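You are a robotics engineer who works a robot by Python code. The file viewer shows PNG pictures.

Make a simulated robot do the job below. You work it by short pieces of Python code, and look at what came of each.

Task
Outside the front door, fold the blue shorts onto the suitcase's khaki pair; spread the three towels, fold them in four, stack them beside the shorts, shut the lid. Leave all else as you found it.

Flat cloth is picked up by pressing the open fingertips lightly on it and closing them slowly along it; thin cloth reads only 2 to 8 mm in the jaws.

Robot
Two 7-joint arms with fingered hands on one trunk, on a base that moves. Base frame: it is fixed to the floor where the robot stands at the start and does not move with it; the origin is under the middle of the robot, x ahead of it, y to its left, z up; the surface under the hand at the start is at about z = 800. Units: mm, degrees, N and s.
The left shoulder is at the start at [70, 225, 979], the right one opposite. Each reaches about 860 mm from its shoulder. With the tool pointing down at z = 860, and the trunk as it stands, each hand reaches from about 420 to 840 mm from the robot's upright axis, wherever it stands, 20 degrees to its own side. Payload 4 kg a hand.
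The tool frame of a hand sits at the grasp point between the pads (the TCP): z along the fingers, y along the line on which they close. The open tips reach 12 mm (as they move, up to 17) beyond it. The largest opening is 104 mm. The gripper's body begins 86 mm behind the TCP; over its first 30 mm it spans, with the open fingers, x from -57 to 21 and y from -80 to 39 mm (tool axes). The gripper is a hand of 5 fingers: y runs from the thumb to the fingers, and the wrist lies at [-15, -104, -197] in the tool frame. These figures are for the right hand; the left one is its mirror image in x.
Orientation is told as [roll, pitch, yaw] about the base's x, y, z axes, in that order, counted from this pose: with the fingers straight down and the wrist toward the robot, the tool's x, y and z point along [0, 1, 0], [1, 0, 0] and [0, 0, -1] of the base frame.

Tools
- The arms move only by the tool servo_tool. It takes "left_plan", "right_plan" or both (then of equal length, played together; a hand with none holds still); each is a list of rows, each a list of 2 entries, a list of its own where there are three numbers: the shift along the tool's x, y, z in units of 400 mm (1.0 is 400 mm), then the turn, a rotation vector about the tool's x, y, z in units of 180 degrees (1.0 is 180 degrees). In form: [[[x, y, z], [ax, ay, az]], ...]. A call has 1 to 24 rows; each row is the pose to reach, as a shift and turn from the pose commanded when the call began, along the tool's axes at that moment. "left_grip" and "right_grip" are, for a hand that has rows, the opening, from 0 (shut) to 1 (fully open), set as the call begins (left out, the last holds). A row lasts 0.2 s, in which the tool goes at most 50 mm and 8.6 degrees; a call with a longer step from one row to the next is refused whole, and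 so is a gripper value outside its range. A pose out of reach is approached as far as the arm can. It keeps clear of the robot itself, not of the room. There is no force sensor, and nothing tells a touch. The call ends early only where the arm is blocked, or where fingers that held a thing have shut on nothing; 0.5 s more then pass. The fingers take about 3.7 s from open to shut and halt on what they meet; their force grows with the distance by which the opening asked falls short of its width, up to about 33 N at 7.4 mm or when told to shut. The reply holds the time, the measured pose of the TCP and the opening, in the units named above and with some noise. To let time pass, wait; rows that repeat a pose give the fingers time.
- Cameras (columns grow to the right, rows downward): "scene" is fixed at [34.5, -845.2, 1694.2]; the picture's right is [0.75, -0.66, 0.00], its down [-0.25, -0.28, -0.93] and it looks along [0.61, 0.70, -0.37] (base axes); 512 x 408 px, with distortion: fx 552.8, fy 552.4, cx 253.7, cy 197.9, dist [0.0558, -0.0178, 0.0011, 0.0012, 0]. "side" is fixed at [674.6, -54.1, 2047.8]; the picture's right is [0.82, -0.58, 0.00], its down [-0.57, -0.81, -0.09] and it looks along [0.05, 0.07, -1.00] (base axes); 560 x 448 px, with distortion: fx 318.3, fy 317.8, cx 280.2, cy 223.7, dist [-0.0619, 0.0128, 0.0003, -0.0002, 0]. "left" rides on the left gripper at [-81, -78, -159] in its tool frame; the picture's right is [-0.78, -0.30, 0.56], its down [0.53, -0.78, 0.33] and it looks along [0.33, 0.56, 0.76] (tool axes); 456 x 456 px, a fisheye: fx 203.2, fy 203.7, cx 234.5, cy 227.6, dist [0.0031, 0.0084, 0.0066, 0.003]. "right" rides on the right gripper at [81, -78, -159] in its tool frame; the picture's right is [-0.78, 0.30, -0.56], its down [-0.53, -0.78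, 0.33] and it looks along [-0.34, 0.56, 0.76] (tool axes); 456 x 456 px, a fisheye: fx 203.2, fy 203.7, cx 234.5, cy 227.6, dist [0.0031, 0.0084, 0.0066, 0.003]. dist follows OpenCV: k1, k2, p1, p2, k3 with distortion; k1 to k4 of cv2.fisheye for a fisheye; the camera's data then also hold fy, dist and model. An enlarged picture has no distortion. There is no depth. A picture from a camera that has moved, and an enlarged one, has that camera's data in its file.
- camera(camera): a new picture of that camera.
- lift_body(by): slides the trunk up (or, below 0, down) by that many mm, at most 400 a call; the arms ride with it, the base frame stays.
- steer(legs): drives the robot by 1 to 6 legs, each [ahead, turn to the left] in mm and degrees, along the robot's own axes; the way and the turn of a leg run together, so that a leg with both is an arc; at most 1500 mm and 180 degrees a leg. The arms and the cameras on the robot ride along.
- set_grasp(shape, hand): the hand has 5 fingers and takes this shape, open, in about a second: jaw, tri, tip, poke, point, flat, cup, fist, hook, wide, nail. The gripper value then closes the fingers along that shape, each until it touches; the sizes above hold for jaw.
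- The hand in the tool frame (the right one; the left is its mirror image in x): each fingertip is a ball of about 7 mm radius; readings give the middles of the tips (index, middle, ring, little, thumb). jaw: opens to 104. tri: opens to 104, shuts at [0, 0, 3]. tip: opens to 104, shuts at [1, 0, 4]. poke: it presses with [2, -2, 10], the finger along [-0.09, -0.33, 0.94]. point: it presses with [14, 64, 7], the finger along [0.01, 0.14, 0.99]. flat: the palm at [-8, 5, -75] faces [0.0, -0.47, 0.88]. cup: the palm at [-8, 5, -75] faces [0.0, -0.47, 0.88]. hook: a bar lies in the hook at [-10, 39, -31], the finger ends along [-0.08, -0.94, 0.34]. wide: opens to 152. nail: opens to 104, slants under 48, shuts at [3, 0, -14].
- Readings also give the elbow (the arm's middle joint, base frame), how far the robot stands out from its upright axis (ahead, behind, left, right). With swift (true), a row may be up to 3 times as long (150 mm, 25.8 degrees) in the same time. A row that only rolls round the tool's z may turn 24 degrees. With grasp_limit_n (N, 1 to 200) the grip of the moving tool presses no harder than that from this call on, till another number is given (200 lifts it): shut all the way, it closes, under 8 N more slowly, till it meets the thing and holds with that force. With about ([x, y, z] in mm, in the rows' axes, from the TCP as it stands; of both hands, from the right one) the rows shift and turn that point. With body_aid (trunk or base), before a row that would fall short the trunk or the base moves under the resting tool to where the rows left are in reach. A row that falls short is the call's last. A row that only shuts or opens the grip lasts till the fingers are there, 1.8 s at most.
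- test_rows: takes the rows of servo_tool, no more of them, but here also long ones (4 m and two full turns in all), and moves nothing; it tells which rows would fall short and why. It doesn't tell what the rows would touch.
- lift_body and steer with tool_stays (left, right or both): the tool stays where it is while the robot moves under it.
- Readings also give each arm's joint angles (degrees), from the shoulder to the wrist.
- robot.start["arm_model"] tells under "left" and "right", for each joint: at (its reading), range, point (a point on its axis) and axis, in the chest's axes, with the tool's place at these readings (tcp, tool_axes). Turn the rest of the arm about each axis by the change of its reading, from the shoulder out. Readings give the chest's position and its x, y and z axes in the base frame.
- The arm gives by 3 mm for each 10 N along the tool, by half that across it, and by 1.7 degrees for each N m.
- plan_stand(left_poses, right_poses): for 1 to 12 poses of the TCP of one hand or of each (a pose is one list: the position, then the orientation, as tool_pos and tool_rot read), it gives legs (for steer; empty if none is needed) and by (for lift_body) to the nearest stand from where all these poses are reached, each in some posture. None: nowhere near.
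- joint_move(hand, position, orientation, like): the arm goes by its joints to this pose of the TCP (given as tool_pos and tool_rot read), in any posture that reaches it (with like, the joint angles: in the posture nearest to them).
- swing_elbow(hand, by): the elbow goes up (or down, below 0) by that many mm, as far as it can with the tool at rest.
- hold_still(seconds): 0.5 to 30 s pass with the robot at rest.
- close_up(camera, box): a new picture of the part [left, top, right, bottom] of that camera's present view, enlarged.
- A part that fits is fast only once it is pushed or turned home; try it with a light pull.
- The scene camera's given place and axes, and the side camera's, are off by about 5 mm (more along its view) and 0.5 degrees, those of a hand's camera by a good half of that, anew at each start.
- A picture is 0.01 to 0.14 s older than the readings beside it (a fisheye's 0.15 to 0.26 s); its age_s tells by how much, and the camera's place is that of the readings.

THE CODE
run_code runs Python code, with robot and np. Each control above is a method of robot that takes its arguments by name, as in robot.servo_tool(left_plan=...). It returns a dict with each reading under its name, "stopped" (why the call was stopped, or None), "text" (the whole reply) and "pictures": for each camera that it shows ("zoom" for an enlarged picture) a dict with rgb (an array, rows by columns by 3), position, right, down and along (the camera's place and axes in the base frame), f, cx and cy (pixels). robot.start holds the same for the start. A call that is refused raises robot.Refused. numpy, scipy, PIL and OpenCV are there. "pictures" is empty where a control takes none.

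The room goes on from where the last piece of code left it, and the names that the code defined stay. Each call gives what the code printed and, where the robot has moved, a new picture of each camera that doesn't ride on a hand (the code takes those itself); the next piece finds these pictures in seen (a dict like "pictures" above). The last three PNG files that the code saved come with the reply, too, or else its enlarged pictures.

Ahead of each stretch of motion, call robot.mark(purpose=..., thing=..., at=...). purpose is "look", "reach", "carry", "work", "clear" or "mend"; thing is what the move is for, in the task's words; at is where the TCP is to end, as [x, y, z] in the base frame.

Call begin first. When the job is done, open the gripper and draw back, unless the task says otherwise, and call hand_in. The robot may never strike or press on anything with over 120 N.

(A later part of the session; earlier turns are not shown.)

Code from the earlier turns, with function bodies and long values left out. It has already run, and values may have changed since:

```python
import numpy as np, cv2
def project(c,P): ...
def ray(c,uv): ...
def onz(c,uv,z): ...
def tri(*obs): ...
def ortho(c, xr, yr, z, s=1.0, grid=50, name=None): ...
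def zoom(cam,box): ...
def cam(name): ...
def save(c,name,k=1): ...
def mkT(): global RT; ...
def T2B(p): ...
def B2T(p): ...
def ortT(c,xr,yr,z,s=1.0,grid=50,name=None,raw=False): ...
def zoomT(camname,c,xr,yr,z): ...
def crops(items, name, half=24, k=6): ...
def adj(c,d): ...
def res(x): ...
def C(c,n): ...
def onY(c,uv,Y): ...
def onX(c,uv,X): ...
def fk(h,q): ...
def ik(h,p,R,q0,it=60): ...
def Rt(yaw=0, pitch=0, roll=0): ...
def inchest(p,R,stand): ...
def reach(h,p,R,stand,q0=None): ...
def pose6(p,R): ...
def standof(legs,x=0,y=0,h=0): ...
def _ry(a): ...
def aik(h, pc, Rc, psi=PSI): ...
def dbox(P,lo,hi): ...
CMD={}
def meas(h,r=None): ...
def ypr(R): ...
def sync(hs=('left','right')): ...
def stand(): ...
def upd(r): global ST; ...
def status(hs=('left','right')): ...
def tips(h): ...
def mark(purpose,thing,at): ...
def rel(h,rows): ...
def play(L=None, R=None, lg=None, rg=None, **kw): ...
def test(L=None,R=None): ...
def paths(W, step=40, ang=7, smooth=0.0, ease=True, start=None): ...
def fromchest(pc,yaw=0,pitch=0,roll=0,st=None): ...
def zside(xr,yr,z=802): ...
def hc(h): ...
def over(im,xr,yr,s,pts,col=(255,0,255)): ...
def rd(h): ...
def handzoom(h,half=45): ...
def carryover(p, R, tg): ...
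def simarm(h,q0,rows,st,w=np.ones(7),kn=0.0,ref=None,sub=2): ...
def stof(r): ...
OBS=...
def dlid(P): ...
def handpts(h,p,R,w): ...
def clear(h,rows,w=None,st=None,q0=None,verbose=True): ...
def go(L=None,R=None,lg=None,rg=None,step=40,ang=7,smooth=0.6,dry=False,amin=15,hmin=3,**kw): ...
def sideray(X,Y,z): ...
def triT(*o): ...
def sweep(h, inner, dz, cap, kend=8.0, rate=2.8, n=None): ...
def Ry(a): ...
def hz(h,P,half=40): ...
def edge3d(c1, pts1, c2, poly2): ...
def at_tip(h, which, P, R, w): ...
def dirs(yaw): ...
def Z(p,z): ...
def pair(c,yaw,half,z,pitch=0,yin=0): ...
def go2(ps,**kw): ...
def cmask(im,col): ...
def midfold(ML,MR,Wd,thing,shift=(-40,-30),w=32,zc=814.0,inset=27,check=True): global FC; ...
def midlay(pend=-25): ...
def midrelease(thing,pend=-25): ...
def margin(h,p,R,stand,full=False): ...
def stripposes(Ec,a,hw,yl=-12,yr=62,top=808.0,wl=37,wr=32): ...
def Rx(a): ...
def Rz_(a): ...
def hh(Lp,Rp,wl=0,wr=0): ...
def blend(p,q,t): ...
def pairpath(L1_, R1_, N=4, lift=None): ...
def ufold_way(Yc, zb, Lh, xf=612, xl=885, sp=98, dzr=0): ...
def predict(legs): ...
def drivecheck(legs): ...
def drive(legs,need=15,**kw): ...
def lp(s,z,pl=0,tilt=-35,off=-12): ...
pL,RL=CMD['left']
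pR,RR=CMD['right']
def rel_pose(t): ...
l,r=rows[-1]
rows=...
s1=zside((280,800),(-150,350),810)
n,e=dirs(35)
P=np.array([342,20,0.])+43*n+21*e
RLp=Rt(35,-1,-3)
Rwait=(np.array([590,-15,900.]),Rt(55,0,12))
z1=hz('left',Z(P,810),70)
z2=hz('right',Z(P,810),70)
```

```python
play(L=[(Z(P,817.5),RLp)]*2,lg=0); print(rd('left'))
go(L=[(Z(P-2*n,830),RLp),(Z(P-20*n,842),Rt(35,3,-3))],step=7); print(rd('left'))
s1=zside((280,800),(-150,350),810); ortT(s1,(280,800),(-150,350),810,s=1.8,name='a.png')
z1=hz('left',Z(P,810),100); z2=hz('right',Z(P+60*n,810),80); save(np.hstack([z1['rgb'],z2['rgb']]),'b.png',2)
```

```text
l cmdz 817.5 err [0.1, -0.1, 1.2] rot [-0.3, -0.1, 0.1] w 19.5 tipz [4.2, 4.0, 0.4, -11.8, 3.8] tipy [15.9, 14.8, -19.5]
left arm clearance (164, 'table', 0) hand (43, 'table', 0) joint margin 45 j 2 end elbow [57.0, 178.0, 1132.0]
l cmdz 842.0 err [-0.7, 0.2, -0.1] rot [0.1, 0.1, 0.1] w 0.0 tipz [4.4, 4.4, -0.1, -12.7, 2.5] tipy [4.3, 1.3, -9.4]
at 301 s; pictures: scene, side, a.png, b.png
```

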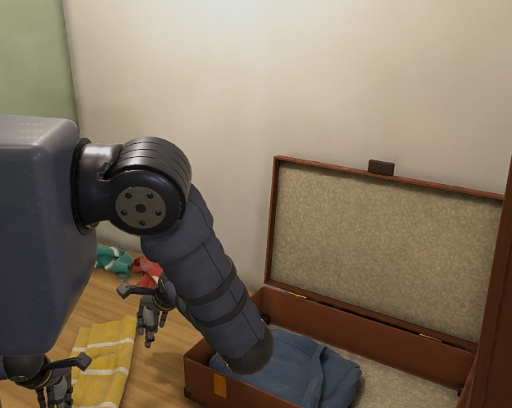

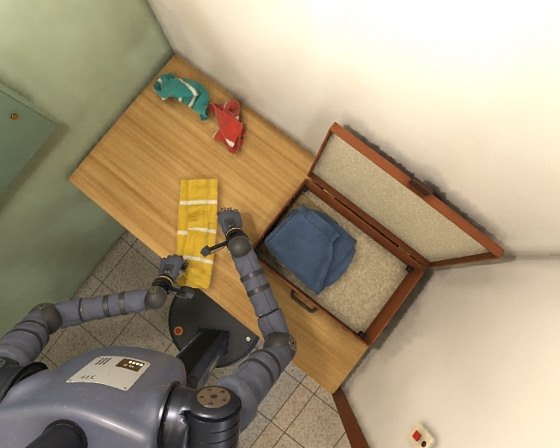

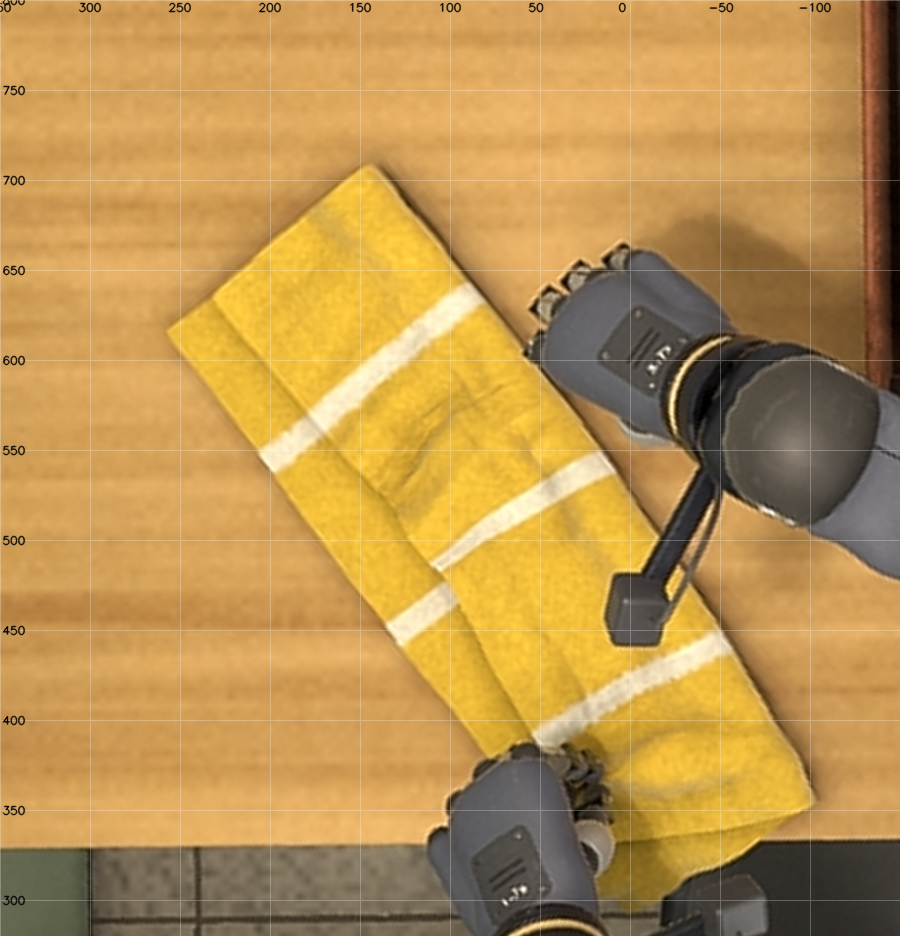

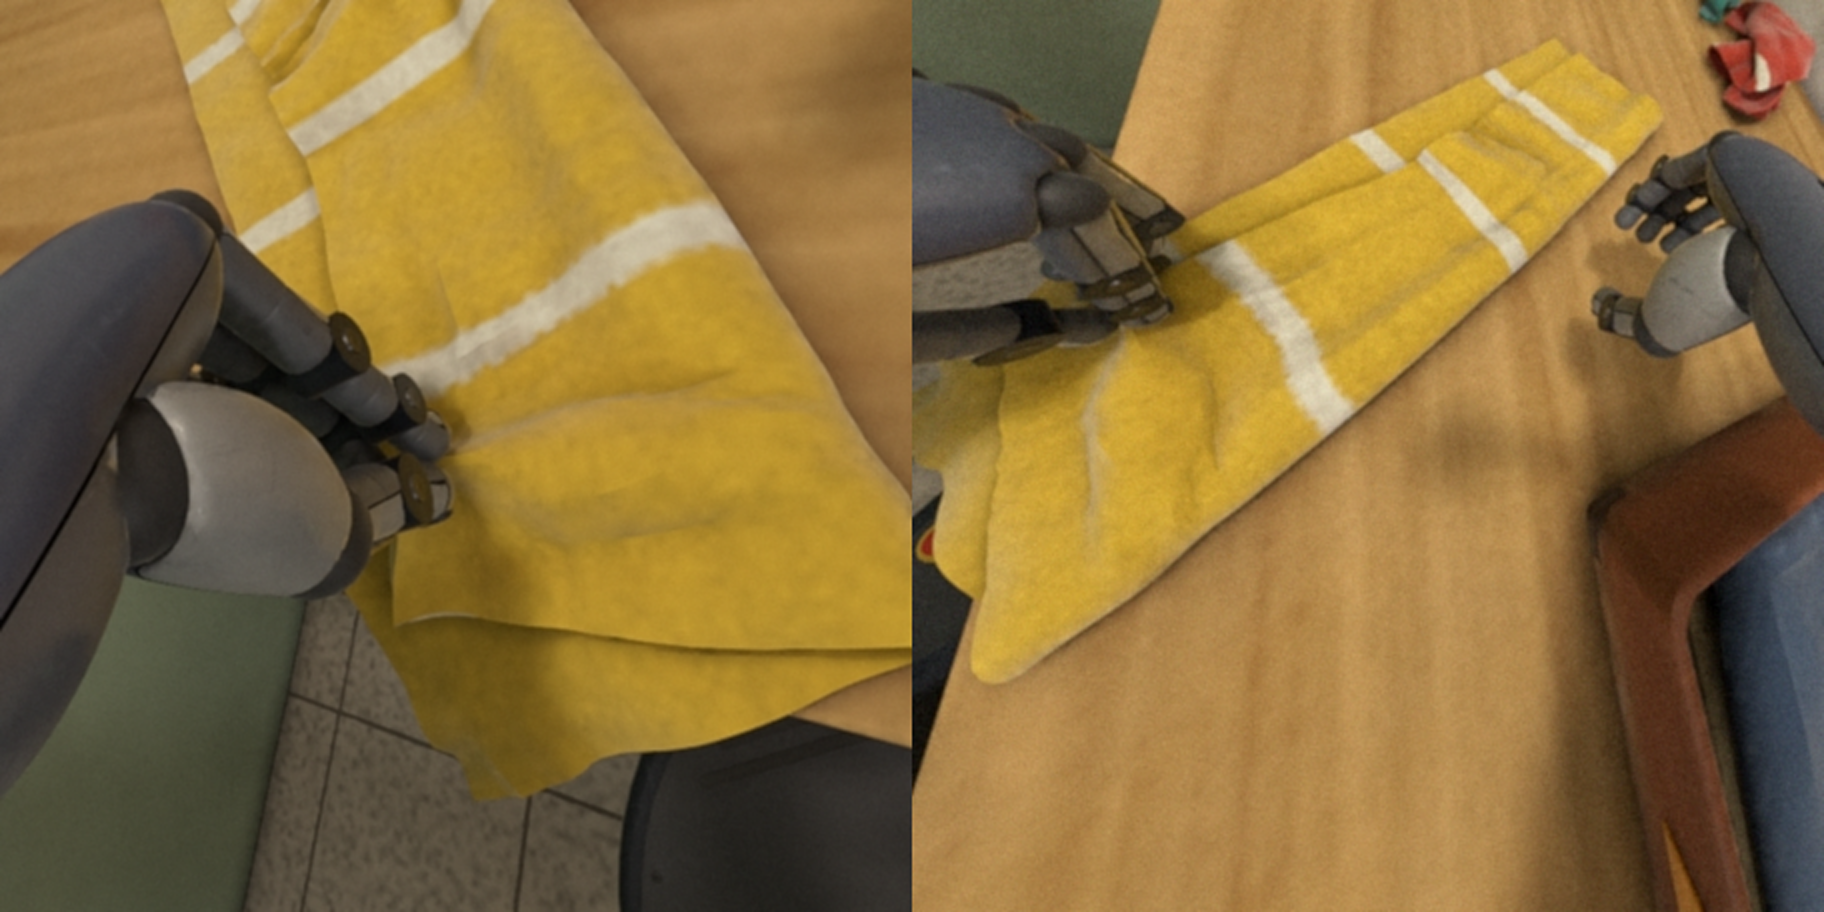

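```python
n,e=dirs(35); P2=P-20*n-4*e
mark('clear','yellow towel',Z(P2,870))
go(L=[(Z(P2,824),Rt(35,0,-3))],step=9)
rows=[(Z(P2-3*i*n,823.5+0.3*i),Rt(35,0,-3)) for i in range(1,7)]
play(L=rows,lg=34)
RLm=Rt(38-16,-3.4,-12); RRm=Rt(38+16,-3.4,12)
print(hh((np.array([457.7,110.1,814]),RLm),(np.array([526,26.6,817.5]),RRm),34,34), hh((np.array([457.7,110.1,814]),Rt(22,-3.4,12)),(np.array([526,26.6,817.5]),Rt(54,-3.4,-12)),34,34))
mark('reach','yellow towel',(457,110,814))
go(L=[(Z(P2-20*n,850),Rt(33,0,-4)),(np.array([405,85,885.]),Rt(26,-2,-10)),(np.array([428,112,880.]),RLm)],step=[14,28,22]); status()
s1=zside((280,800),(-150,350),806); ortT(s1,(280,800),(-150,350),806,s=1.8,name='a.png')
z1=hz('left',(440,50,805),110); z2=hz('right',(440,50,805),110); save(np.hstack([z1['rgb'],z2['rgb']]),'b.png',2)
```

```text
left arm clearance (173, 'table', 3) hand (47, 'table', 3) joint margin 46 j 6 end elbow [51.0, 171.0, 1129.0]
20 -15
left arm clearance (185, 'table', 0) hand (55, 'table', 0) joint margin 40 j 4 end elbow [55.0, 264.0, 1189.0]
t 305.6 stand [125.7, -183.8, 32.7, 1434.8]
  left [427.7, 112.6, 880.7] [21.8, -3.5, -12.0] err [-0.3, 0.6, 0.7] w 34.1 elbow [54.0, 265.0, 1190.0] q [24, 39, -78, 99, -7, -42, 82]
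  right [588.5, -14.1, 899.7] [54.9, 0.1, 11.9] err [-1.5, 0.9, -0.3] w 34.7 elbow [429.0, -402.0, 1135.0] q [10, 24, -34, 90, 31, -47, 10]
at 306 s; pictures: scene, side, a.png, b.png
```

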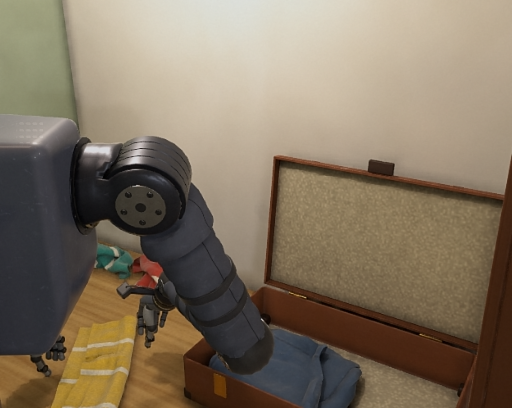

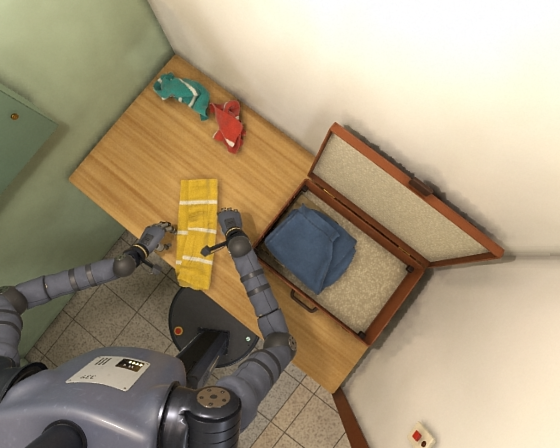

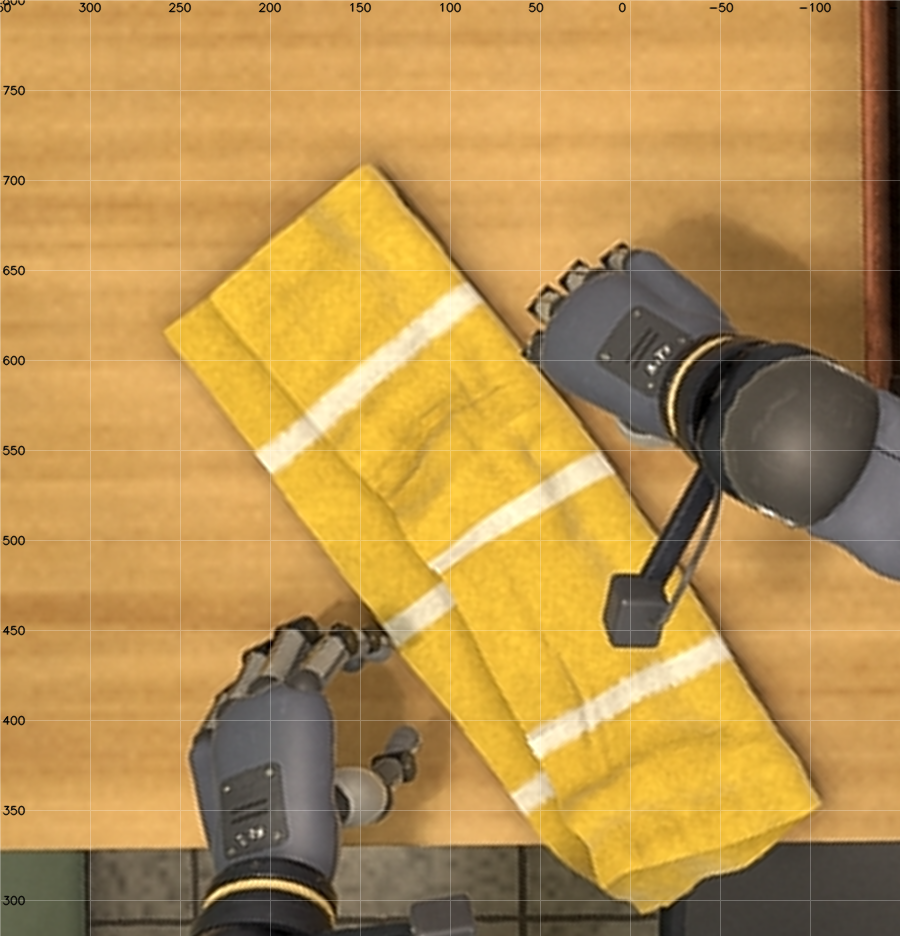

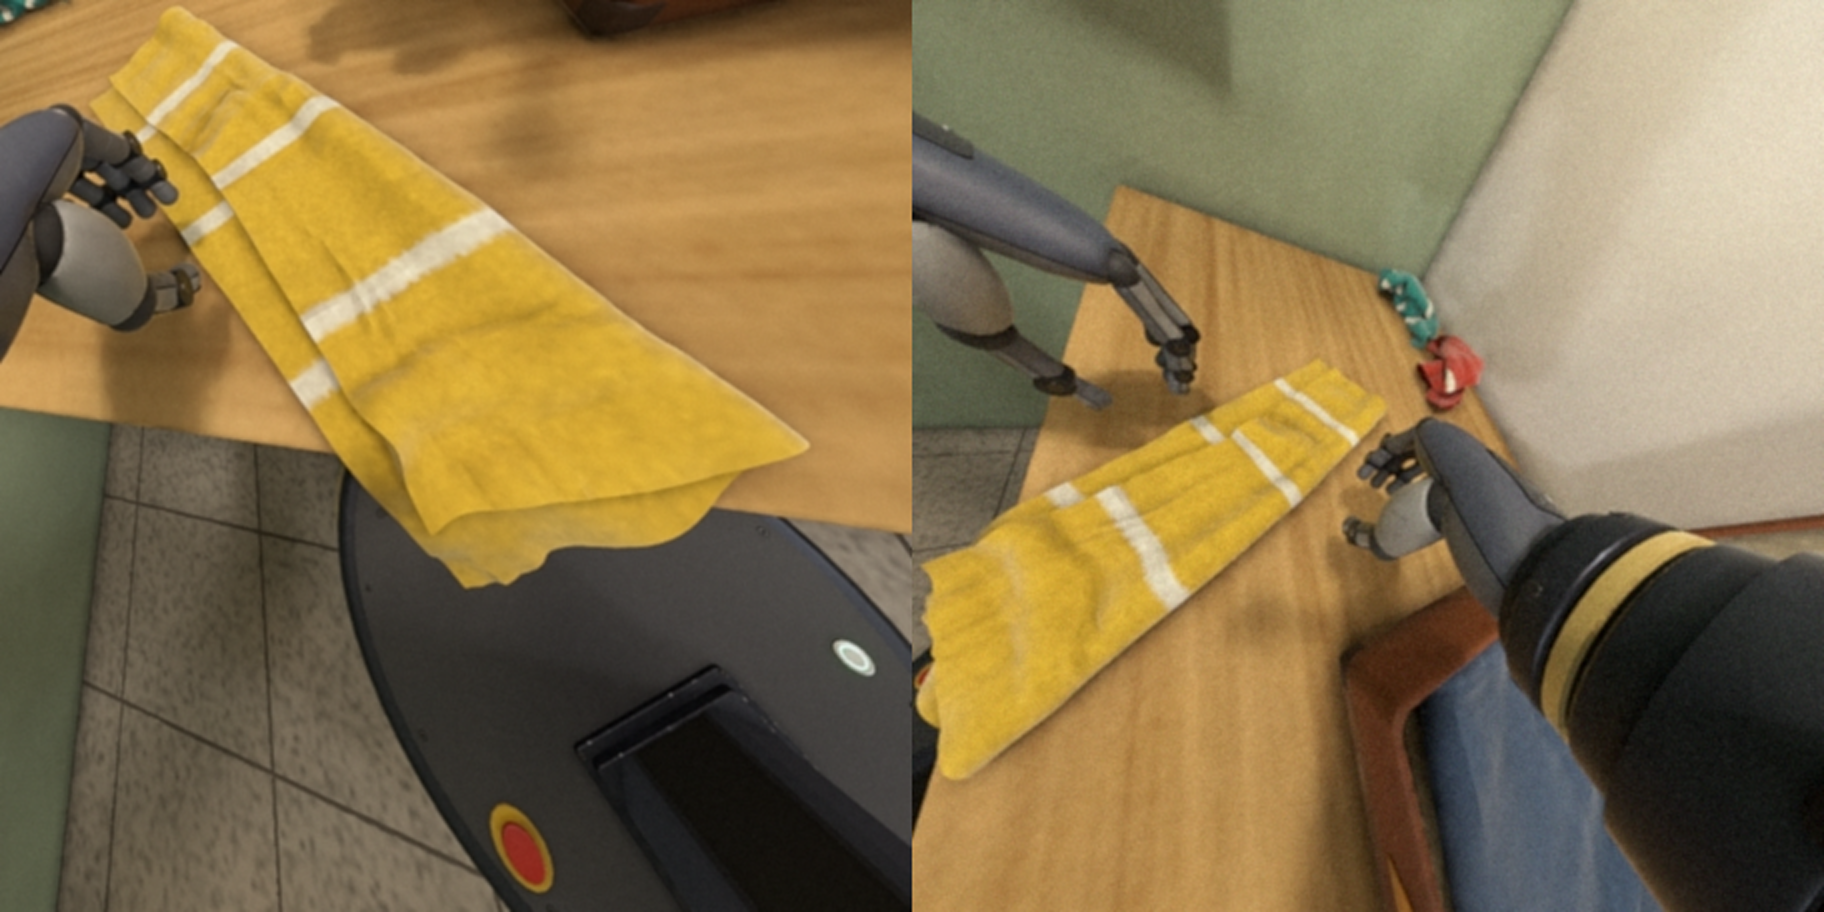

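```python
PL=np.array([457.7,110.1,0]); PR=np.array([526,26.6,0])
go(L=[(Z(PL+[-6,2,0],855),RLm),(Z(PL,838),RLm),(Z(PL,813.8),RLm)],R=[(Z(PR+[14,-10,0],862),RRm),(Z(PR,842),RRm),(Z(PR,817.5),RRm)],lg=34,rg=34,step=[28,18,9])
print(rd('left')); print(rd('right'))
z1=hz('left',Z(PL,805),60); z2=hz('right',Z(PR,808),60); save(np.hstack([z1['rgb'],z2['rgb']]),'b.png',2)
z1=hz('left',Z(PR,805),60); z2=hz('right',Z(PL,808),60); save(np.hstack([z1['rgb'],z2['rgb']]),'a.png',2)
```

```text
left arm clearance (142, 'table', 7) hand (34, 'table', 7) joint margin 47 j 4 end elbow [89.0, 227.0, 1161.0]
right arm clearance (63, 'cleft', 7) hand (38, 'table', 7) joint margin 35 j 2 end elbow [376.0, -360.0, 1113.0]
l cmdz 813.8 err [-0.2, -0.2, 2.7] rot [-0.2, -0.1, 0.1] w 34.4 tipz [3.8, 3.8, 0.0, -12.1, 3.9] tipy [24.6, 23.6, -26.0]
r cmdz 817.5 err [-1.4, 1.1, 1.3] rot [0.0, 0.0, -0.1] w 34.7 tipz [3.7, 3.6, 0.2, -12.3, 2.4] tipy [23.8, 23.8, -24.8]
at 307 s; pictures: scene, side, b.png, a.png
```

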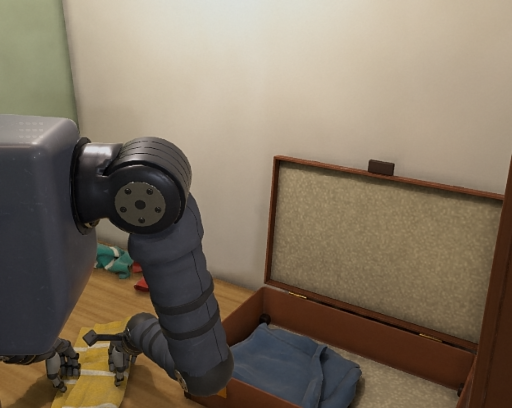

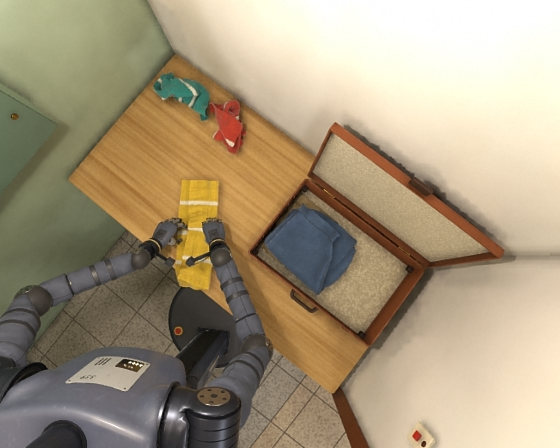

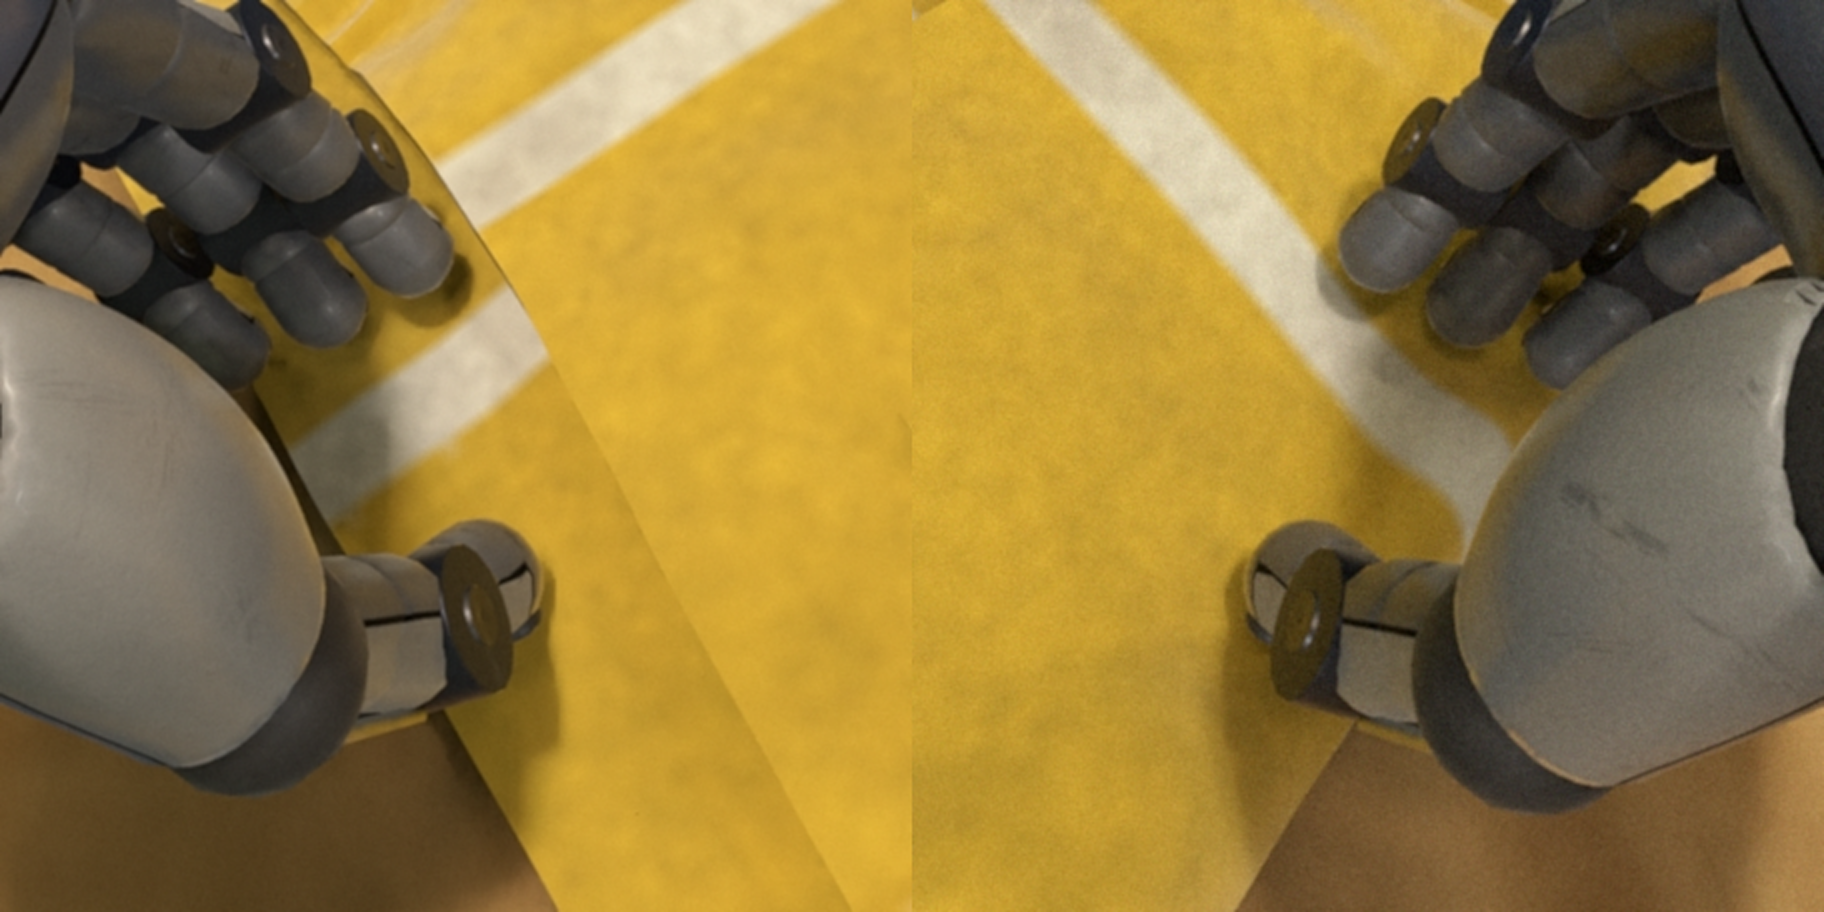

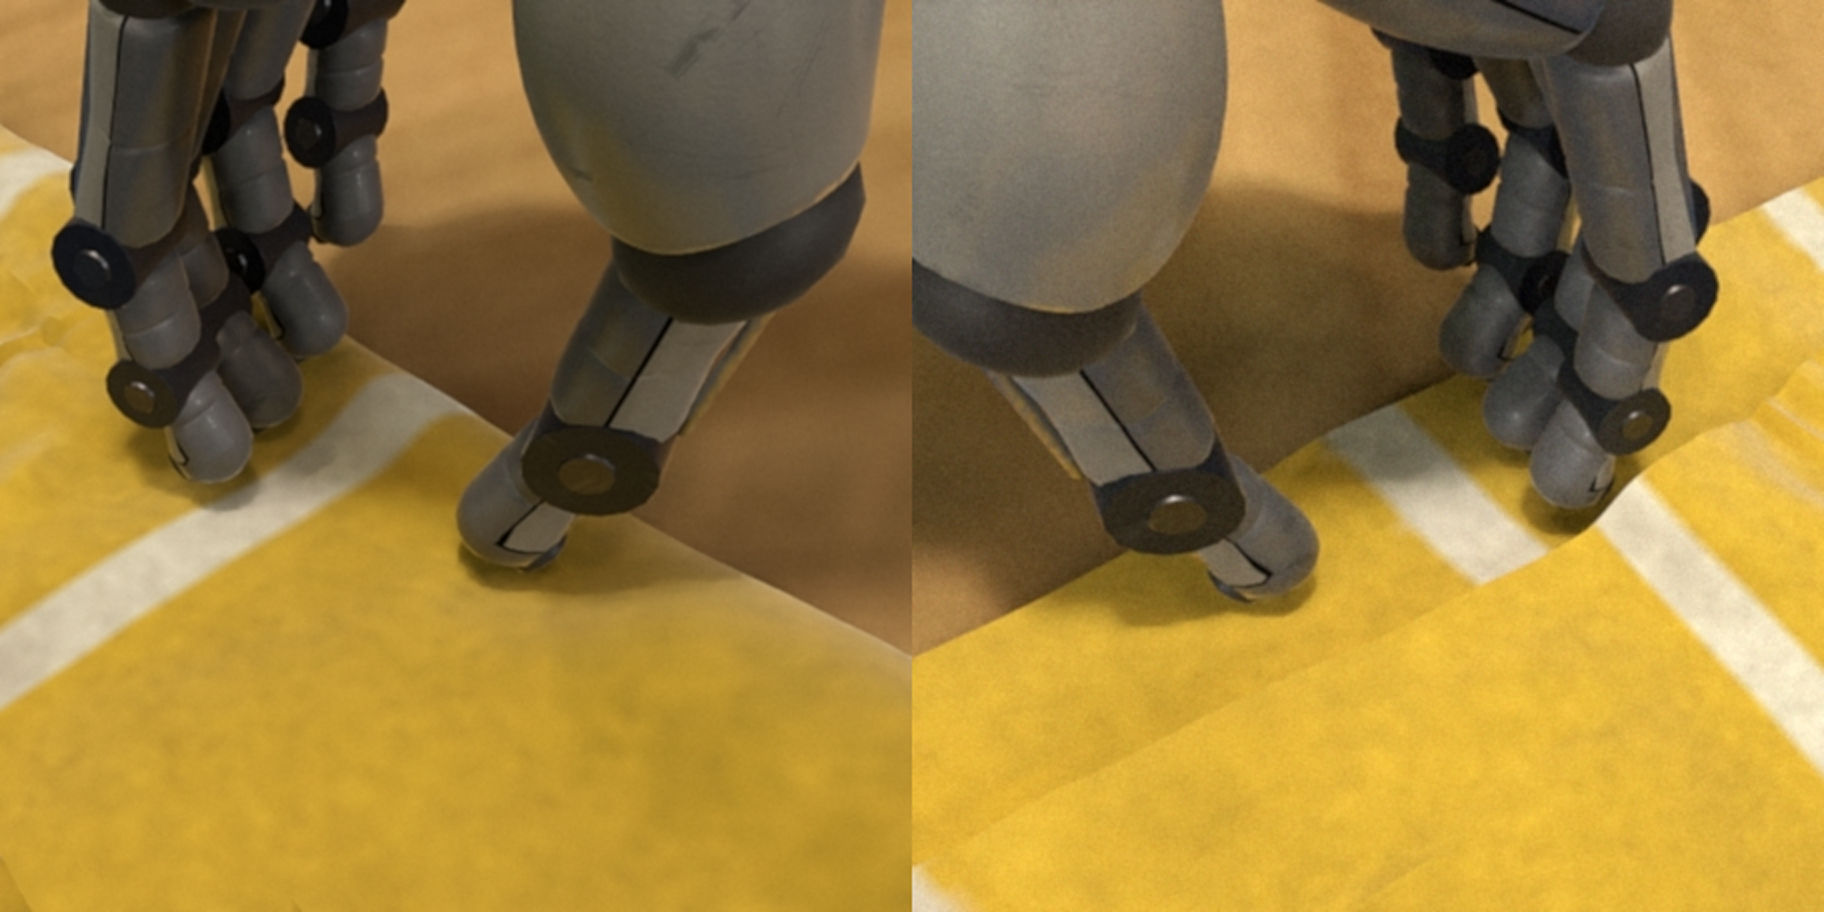

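```python
n,e=dirs(38)
mark('work','yellow towel',Z(PR+40*n,1150))
play(L=[CMD['left']]*2,R=[CMD['right']]*2,lg=0,rg=0); print(rd('left')); print(rd('right'))
def mp(s,z,sp=0,pt=-3.4):
    return (Z(PL+s*n-sp*e,z-1.5),Rt(22,pt,-12)),(Z(PR+s*n+sp*e,z+1.5),Rt(54,pt,12))
go2([mp(0,829,0),mp(12,905,1)],step=[7,16]); status()
z1=hz('left',Z(PR,880),100); z2=hz('right',Z(PL,880),100); save(np.hstack([z1['rgb'],z2['rgb']]),'a.png',2)
```

```text
l cmdz 813.8 err [0.0, -1.6, 2.9] rot [-0.3, -0.2, 0.3] w 0.0 tipz [4.2, 3.2, 0.0, -11.8, 3.5] tipy [3.7, 1.1, -9.8]
r cmdz 817.5 err [-1.5, 1.4, 2.2] rot [-0.2, 0.0, -0.1] w 0.0 tipz [5.6, 3.8, 0.4, -12.2, 2.4] tipy [5.4, 4.8, -10.2]
left arm clearance (145, 'table', 0) hand (38, 'table', 0) joint margin 46 j 4 end elbow [86.0, 270.0, 1196.0]
right arm clearance (65, 'cleft', 0) hand (41, 'table', 0) joint margin 35 j 2 end elbow [384.0, -374.0, 1116.0]
t 312.0 stand [125.7, -183.7, 32.7, 1434.2]
  left [465.9, 118.4, 903.6] [21.9, -3.5, -12.0] err [-0.7, 0.1, 0.1] w 0.0 elbow [85.0, 271.0, 1195.0] q [30, 36, -78, 98, 1, -44, 79]
  right [534.3, 34.1, 906.4] [54.1, -3.4, 12.0] err [-1.8, 0.9, -0.1] w 0.0 elbow [383.0, -374.0, 1115.0] q [5, 15, -34, 93, 17, -47, 15]
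at 312 s; pictures: scene, side, a.png
```

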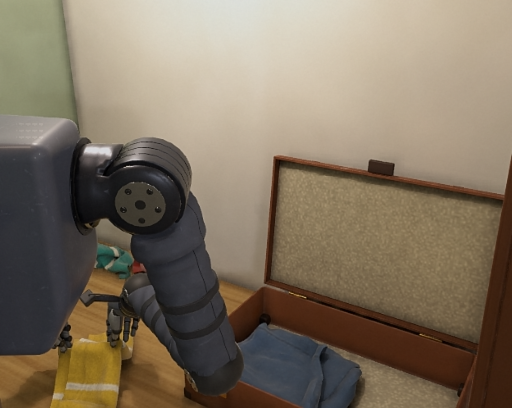

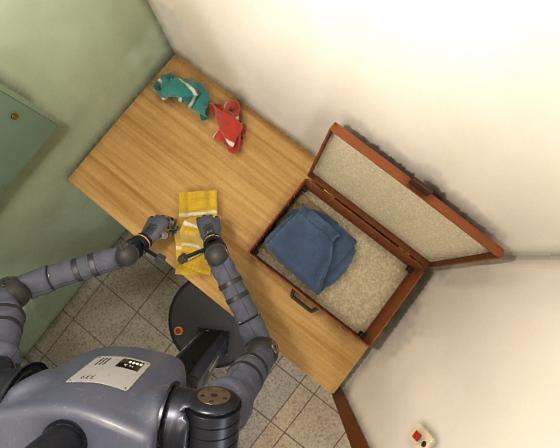

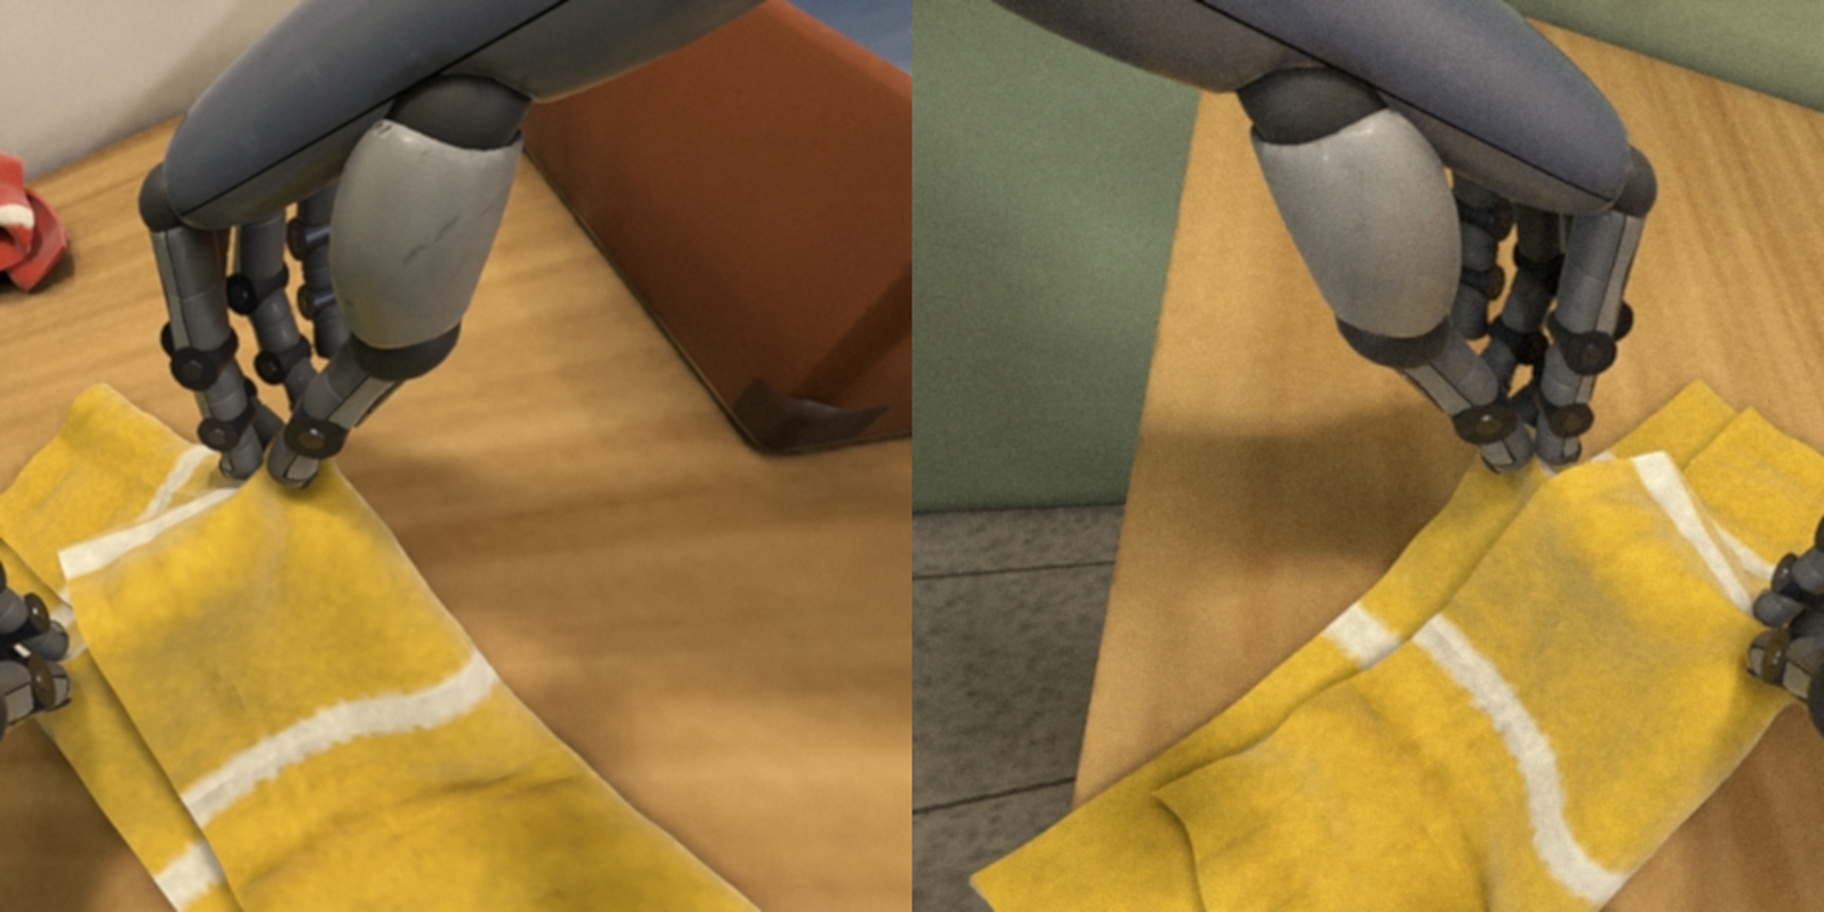

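```python
def cp(x,z,pt,yc=-553,half=55,rl=-22,rr=2,yl=-16,yr=16):
    return (np.array([x,yc+half,z-1.]),Rt(yl,pt,rl)),(np.array([x,yc-half,z+1.]),Rt(yr,pt,rr))
def hclear(h,p,R,w):
    H,hr=handpts(h,p,R,w); o={k:round((dbox(H,*OBS[k])-hr).min()) for k in ('front','back','cright','wallR')}; o['lid']=round((dlid(H)-hr).min()); return o
legs=[[175,-61.5]]; Kst=predict(legs); print(np.round(Kst))
for zc in (1340,1434):
  st=(Kst[0],Kst[1],Kst[2],zc)
  for x,z,pt in ((850,1150,-10),(862,1035,-12),(665,832,-5),(645,850,0)):
    Lp,Rp=cp(x,z,pt); print(zc,x,z,margin('left',*Lp,st,True),margin('right',*Rp,st,True),hh(Lp,Rp,0,0))
for x,z,pt,w in ((862,1035,-12,0),(670,832,-10,0),(665,832,-5,0),(655,835,-5,28),(645,850,0,28)):
    Lp,Rp=cp(x,z,pt); print(x,z,pt,hclear('left',*Lp,w),hclear('right',*Rp,w))
```

```text
[ 292. -178.  -29. 1434.]
1340 850 1150 (32.7, {'q': [87.0, 23.0, -92.0, 95.0, 38.0, -67.0, 103.0], 'psi': 90, 'ok': [15.0, 145.0], 'E': [788.0, -69.0, 1322.0], 'd': 461, 'cm': 201, 'rm': 163}) (7.7, {'q': [54.0, -0.0, -0.0, 71.0, 32.0, -89.0, -34.0], 'psi': 0, 'ok': [-5.0, 130.0], 'E': [491.0, -541.0, 1164.0], 'd': 544, 'cm': 130, 'rm': 23}) 35
1340 862 1035 (31.2, {'q': [72.0, 21.0, -92.0, 88.0, 21.0, -60.0, 106.0], 'psi': 85, 'ok': [10.0, 140.0], 'E': [773.0, -70.0, 1241.0], 'd': 488, 'cm': 191, 'rm': 154}) (7.2, {'q': [46.0, -0.0, -0.0, 63.0, 35.0, -74.0, -43.0], 'psi': 0, 'ok': [-10.0, 125.0], 'E': [466.0, -527.0, 1124.0], 'd': 566, 'cm': 104, 'rm': 22}) 38
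1340 665 832 (11.5, {'q': [19.0, 3.0, -63.0, 81.0, -21.0, -60.0, 92.0], 'psi': 25, 'ok': [5.0, 110.0], 'E': [565.0, -72.0, 1031.0], 'd': 513, 'cm': 47, 'rm': 34}) (9.2, {'q': [12.0, 2.0, 10.0, 81.0, 37.0, -72.0, -60.0], 'psi': 0, 'ok': [-10.0, 80.0], 'E': [314.0, -466.0, 1022.0], 'd': 512, 'cm': 77, 'rm': 28}) 28
1340 645 850 (17.9, {'q': [42.0, 8.0, -92.0, 86.0, 1.0, -69.0, 116.0], 'psi': 60, 'ok': [5.0, 110.0], 'E': [669.0, -99.0, 1096.0], 'd': 497, 'cm': 76, 'rm': 62}) (10.7, {'q': [11.0, 2.0, 10.0, 87.0, 31.0, -79.0, -55.0], 'psi': 0, 'ok': [-10.0, 80.0], 'E': [311.0, -462.0, 1020.0], 'd': 491, 'cm': 77, 'rm': 32}) 21
1434 850 1150 (31.5, {'q': [74.0, 22.0, -92.0, 91.0, 25.0, -63.0, 105.0], 'psi': 85, 'ok': [10.0, 140.0], 'E': [776.0, -71.0, 1348.0], 'd': 478, 'cm': 192, 'rm': 177}) (7.7, {'q': [46.0, -0.0, -0.0, 67.0, 33.0, -79.0, -40.0], 'psi': 0, 'ok': [-10.0, 125.0], 'E': [467.0, -528.0, 1220.0], 'd': 555, 'cm': 105, 'rm': 23}) 35
1434 862 1035 (27.7, {'q': [61.0, 18.0, -91.0, 77.0, 9.0, -52.0, 108.0], 'psi': 80, 'ok': [10.0, 135.0], 'E': [746.0, -78.0, 1276.0], 'd': 525, 'cm': 171, 'rm': 160}) (7.2, {'q': [43.0, -3.0, 4.0, 51.0, 35.0, -63.0, -55.0], 'psi': -5, 'ok': [-10.0, 140.0], 'E': [462.0, -513.0, 1207.0], 'd': 595, 'cm': 89, 'rm': 22}) 38
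1434 665 832 (10.5, {'q': [33.0, 1.0, -91.0, 58.0, -18.0, -50.0, 123.0], 'psi': 55, 'ok': [15.0, 95.0], 'E': [610.0, -115.0, 1156.0], 'd': 580, 'cm': 48, 'rm': 34}) (9.2, {'q': [16.0, 0.0, 15.0, 59.0, 39.0, -59.0, -75.0], 'psi': -5, 'ok': [-15.0, 140.0], 'E': [335.0, -467.0, 1121.0], 'd': 576, 'cm': 67, 'rm': 28}) 28
1434 645 850 (12.4, {'q': [34.0, 2.0, -91.0, 65.0, -9.0, -54.0, 119.0], 'psi': 55, 'ok': [10.0, 100.0], 'E': [622.0, -110.0, 1161.0], 'd': 561, 'cm': 58, 'rm': 62}) (10.7, {'q': [12.0, 2.0, 10.0, 68.0, 35.0, -64.0, -65.0], 'psi': 0, 'ok': [-15.0, 140.0], 'E': [316.0, -466.0, 1116.0], 'd': 552, 'cm': 77, 'rm': 32}) 21
862 1035 -12 {'front': 281, 'back': 113, 'cright': 203, 'wallR': 231, 'lid': 34} {'front': 283, 'back': 121, 'cright': 128, 'wallR': 52, 'lid': 45}
670 832 -10 {'front': 6, 'back': 182, 'cright': 162, 'wallR': 231, 'lid': 199} {'front': 12, 'back': 188, 'cright': 11, 'wallR': 53, 'lid': 203}
665 832 -5 {'front': 14, 'back': 184, 'cright': 162, 'wallR': 231, 'lid': 199} {'front': 21, 'back': 189, 'cright': 15, 'wallR': 56, 'lid': 204}
655 835 -5 {'front': 10, 'back': 187, 'cright': 158, 'wallR': 227, 'lid': 205} {'front': 16, 'back': 192, 'cright': 16, 'wallR': 56, 'lid': 207}
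645 850 0 {'front': 24, 'back': 195, 'cright': 158, 'wallR': 227, 'lid': 211} {'front': 21, 'back': 198, 'cright': 23, 'wallR': 59, 'lid': 212}
at 312 s; pictures: none, as the robot has not moved
```

```python
def cp(x,z,pt,yc=-553,half=55,rl=-22,rr=4,yl=-17,yr=11):
    return (np.array([x,yc+half,z-1.]),Rt(yl,pt,rl)),(np.array([x,yc-half,z+1.]),Rt(yr,pt,rr))
Lp,Rp=cp(770,1160,-6,yc=-500); cl=carryover(*Lp,Kst); cr=carryover(*Rp,Kst); print(cl[0].round(),ypr(cl[1]),cr[0].round(),ypr(cr[1]),hh(cl,cr))
mid=mp(20,1030,1)
go2([mid,(cl,cr)],step=[22,20]); status()
upd(robot.hold_still(seconds=0.6))
c=(cl[0]+cr[0])/2-[0,0,90]
z1=hz('left',c,120); z2=hz('right',c,120); save(np.hstack([z1['rgb'],z2['rgb']]),'a.png',2)
s2=C(zoom('scene',[40,200,260,400]),'scene'); save(s2,'b.png',2)
```

```text
[ 588.  109. 1159.] [ 44.5  -6.  -22. ] [ 685.   56. 1161.] [72.5 -6.   4. ] 26
left arm clearance (170, 'box', 6) hand (135, 'table', 0) joint margin 27 j 4 end elbow [205.0, 272.0, 1242.0]
right arm clearance (149, 'cleft', 0) hand (126, 'cleft', 0) joint margin 33 j 4 end elbow [542.0, -314.0, 1204.0]
t 315.9 stand [125.8, -183.7, 32.7, 1433.9]
  left [586.9, 109.0, 1159.7] [44.5, -5.9, -22.0] err [-1.4, 0.3, 0.7] w 0.0 elbow [204.0, 271.0, 1241.0] q [50, 24, -64, 112, 16, -83, 88]
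  right [683.1, 57.3, 1161.1] [72.5, -6.0, 4.0] err [-1.8, 1.1, 0.1] w 0.0 elbow [543.0, -314.0, 1204.0] q [39, 21, -27, 95, 47, -78, -6]
at 317 s; pictures: scene, side, a.png, b.png
```

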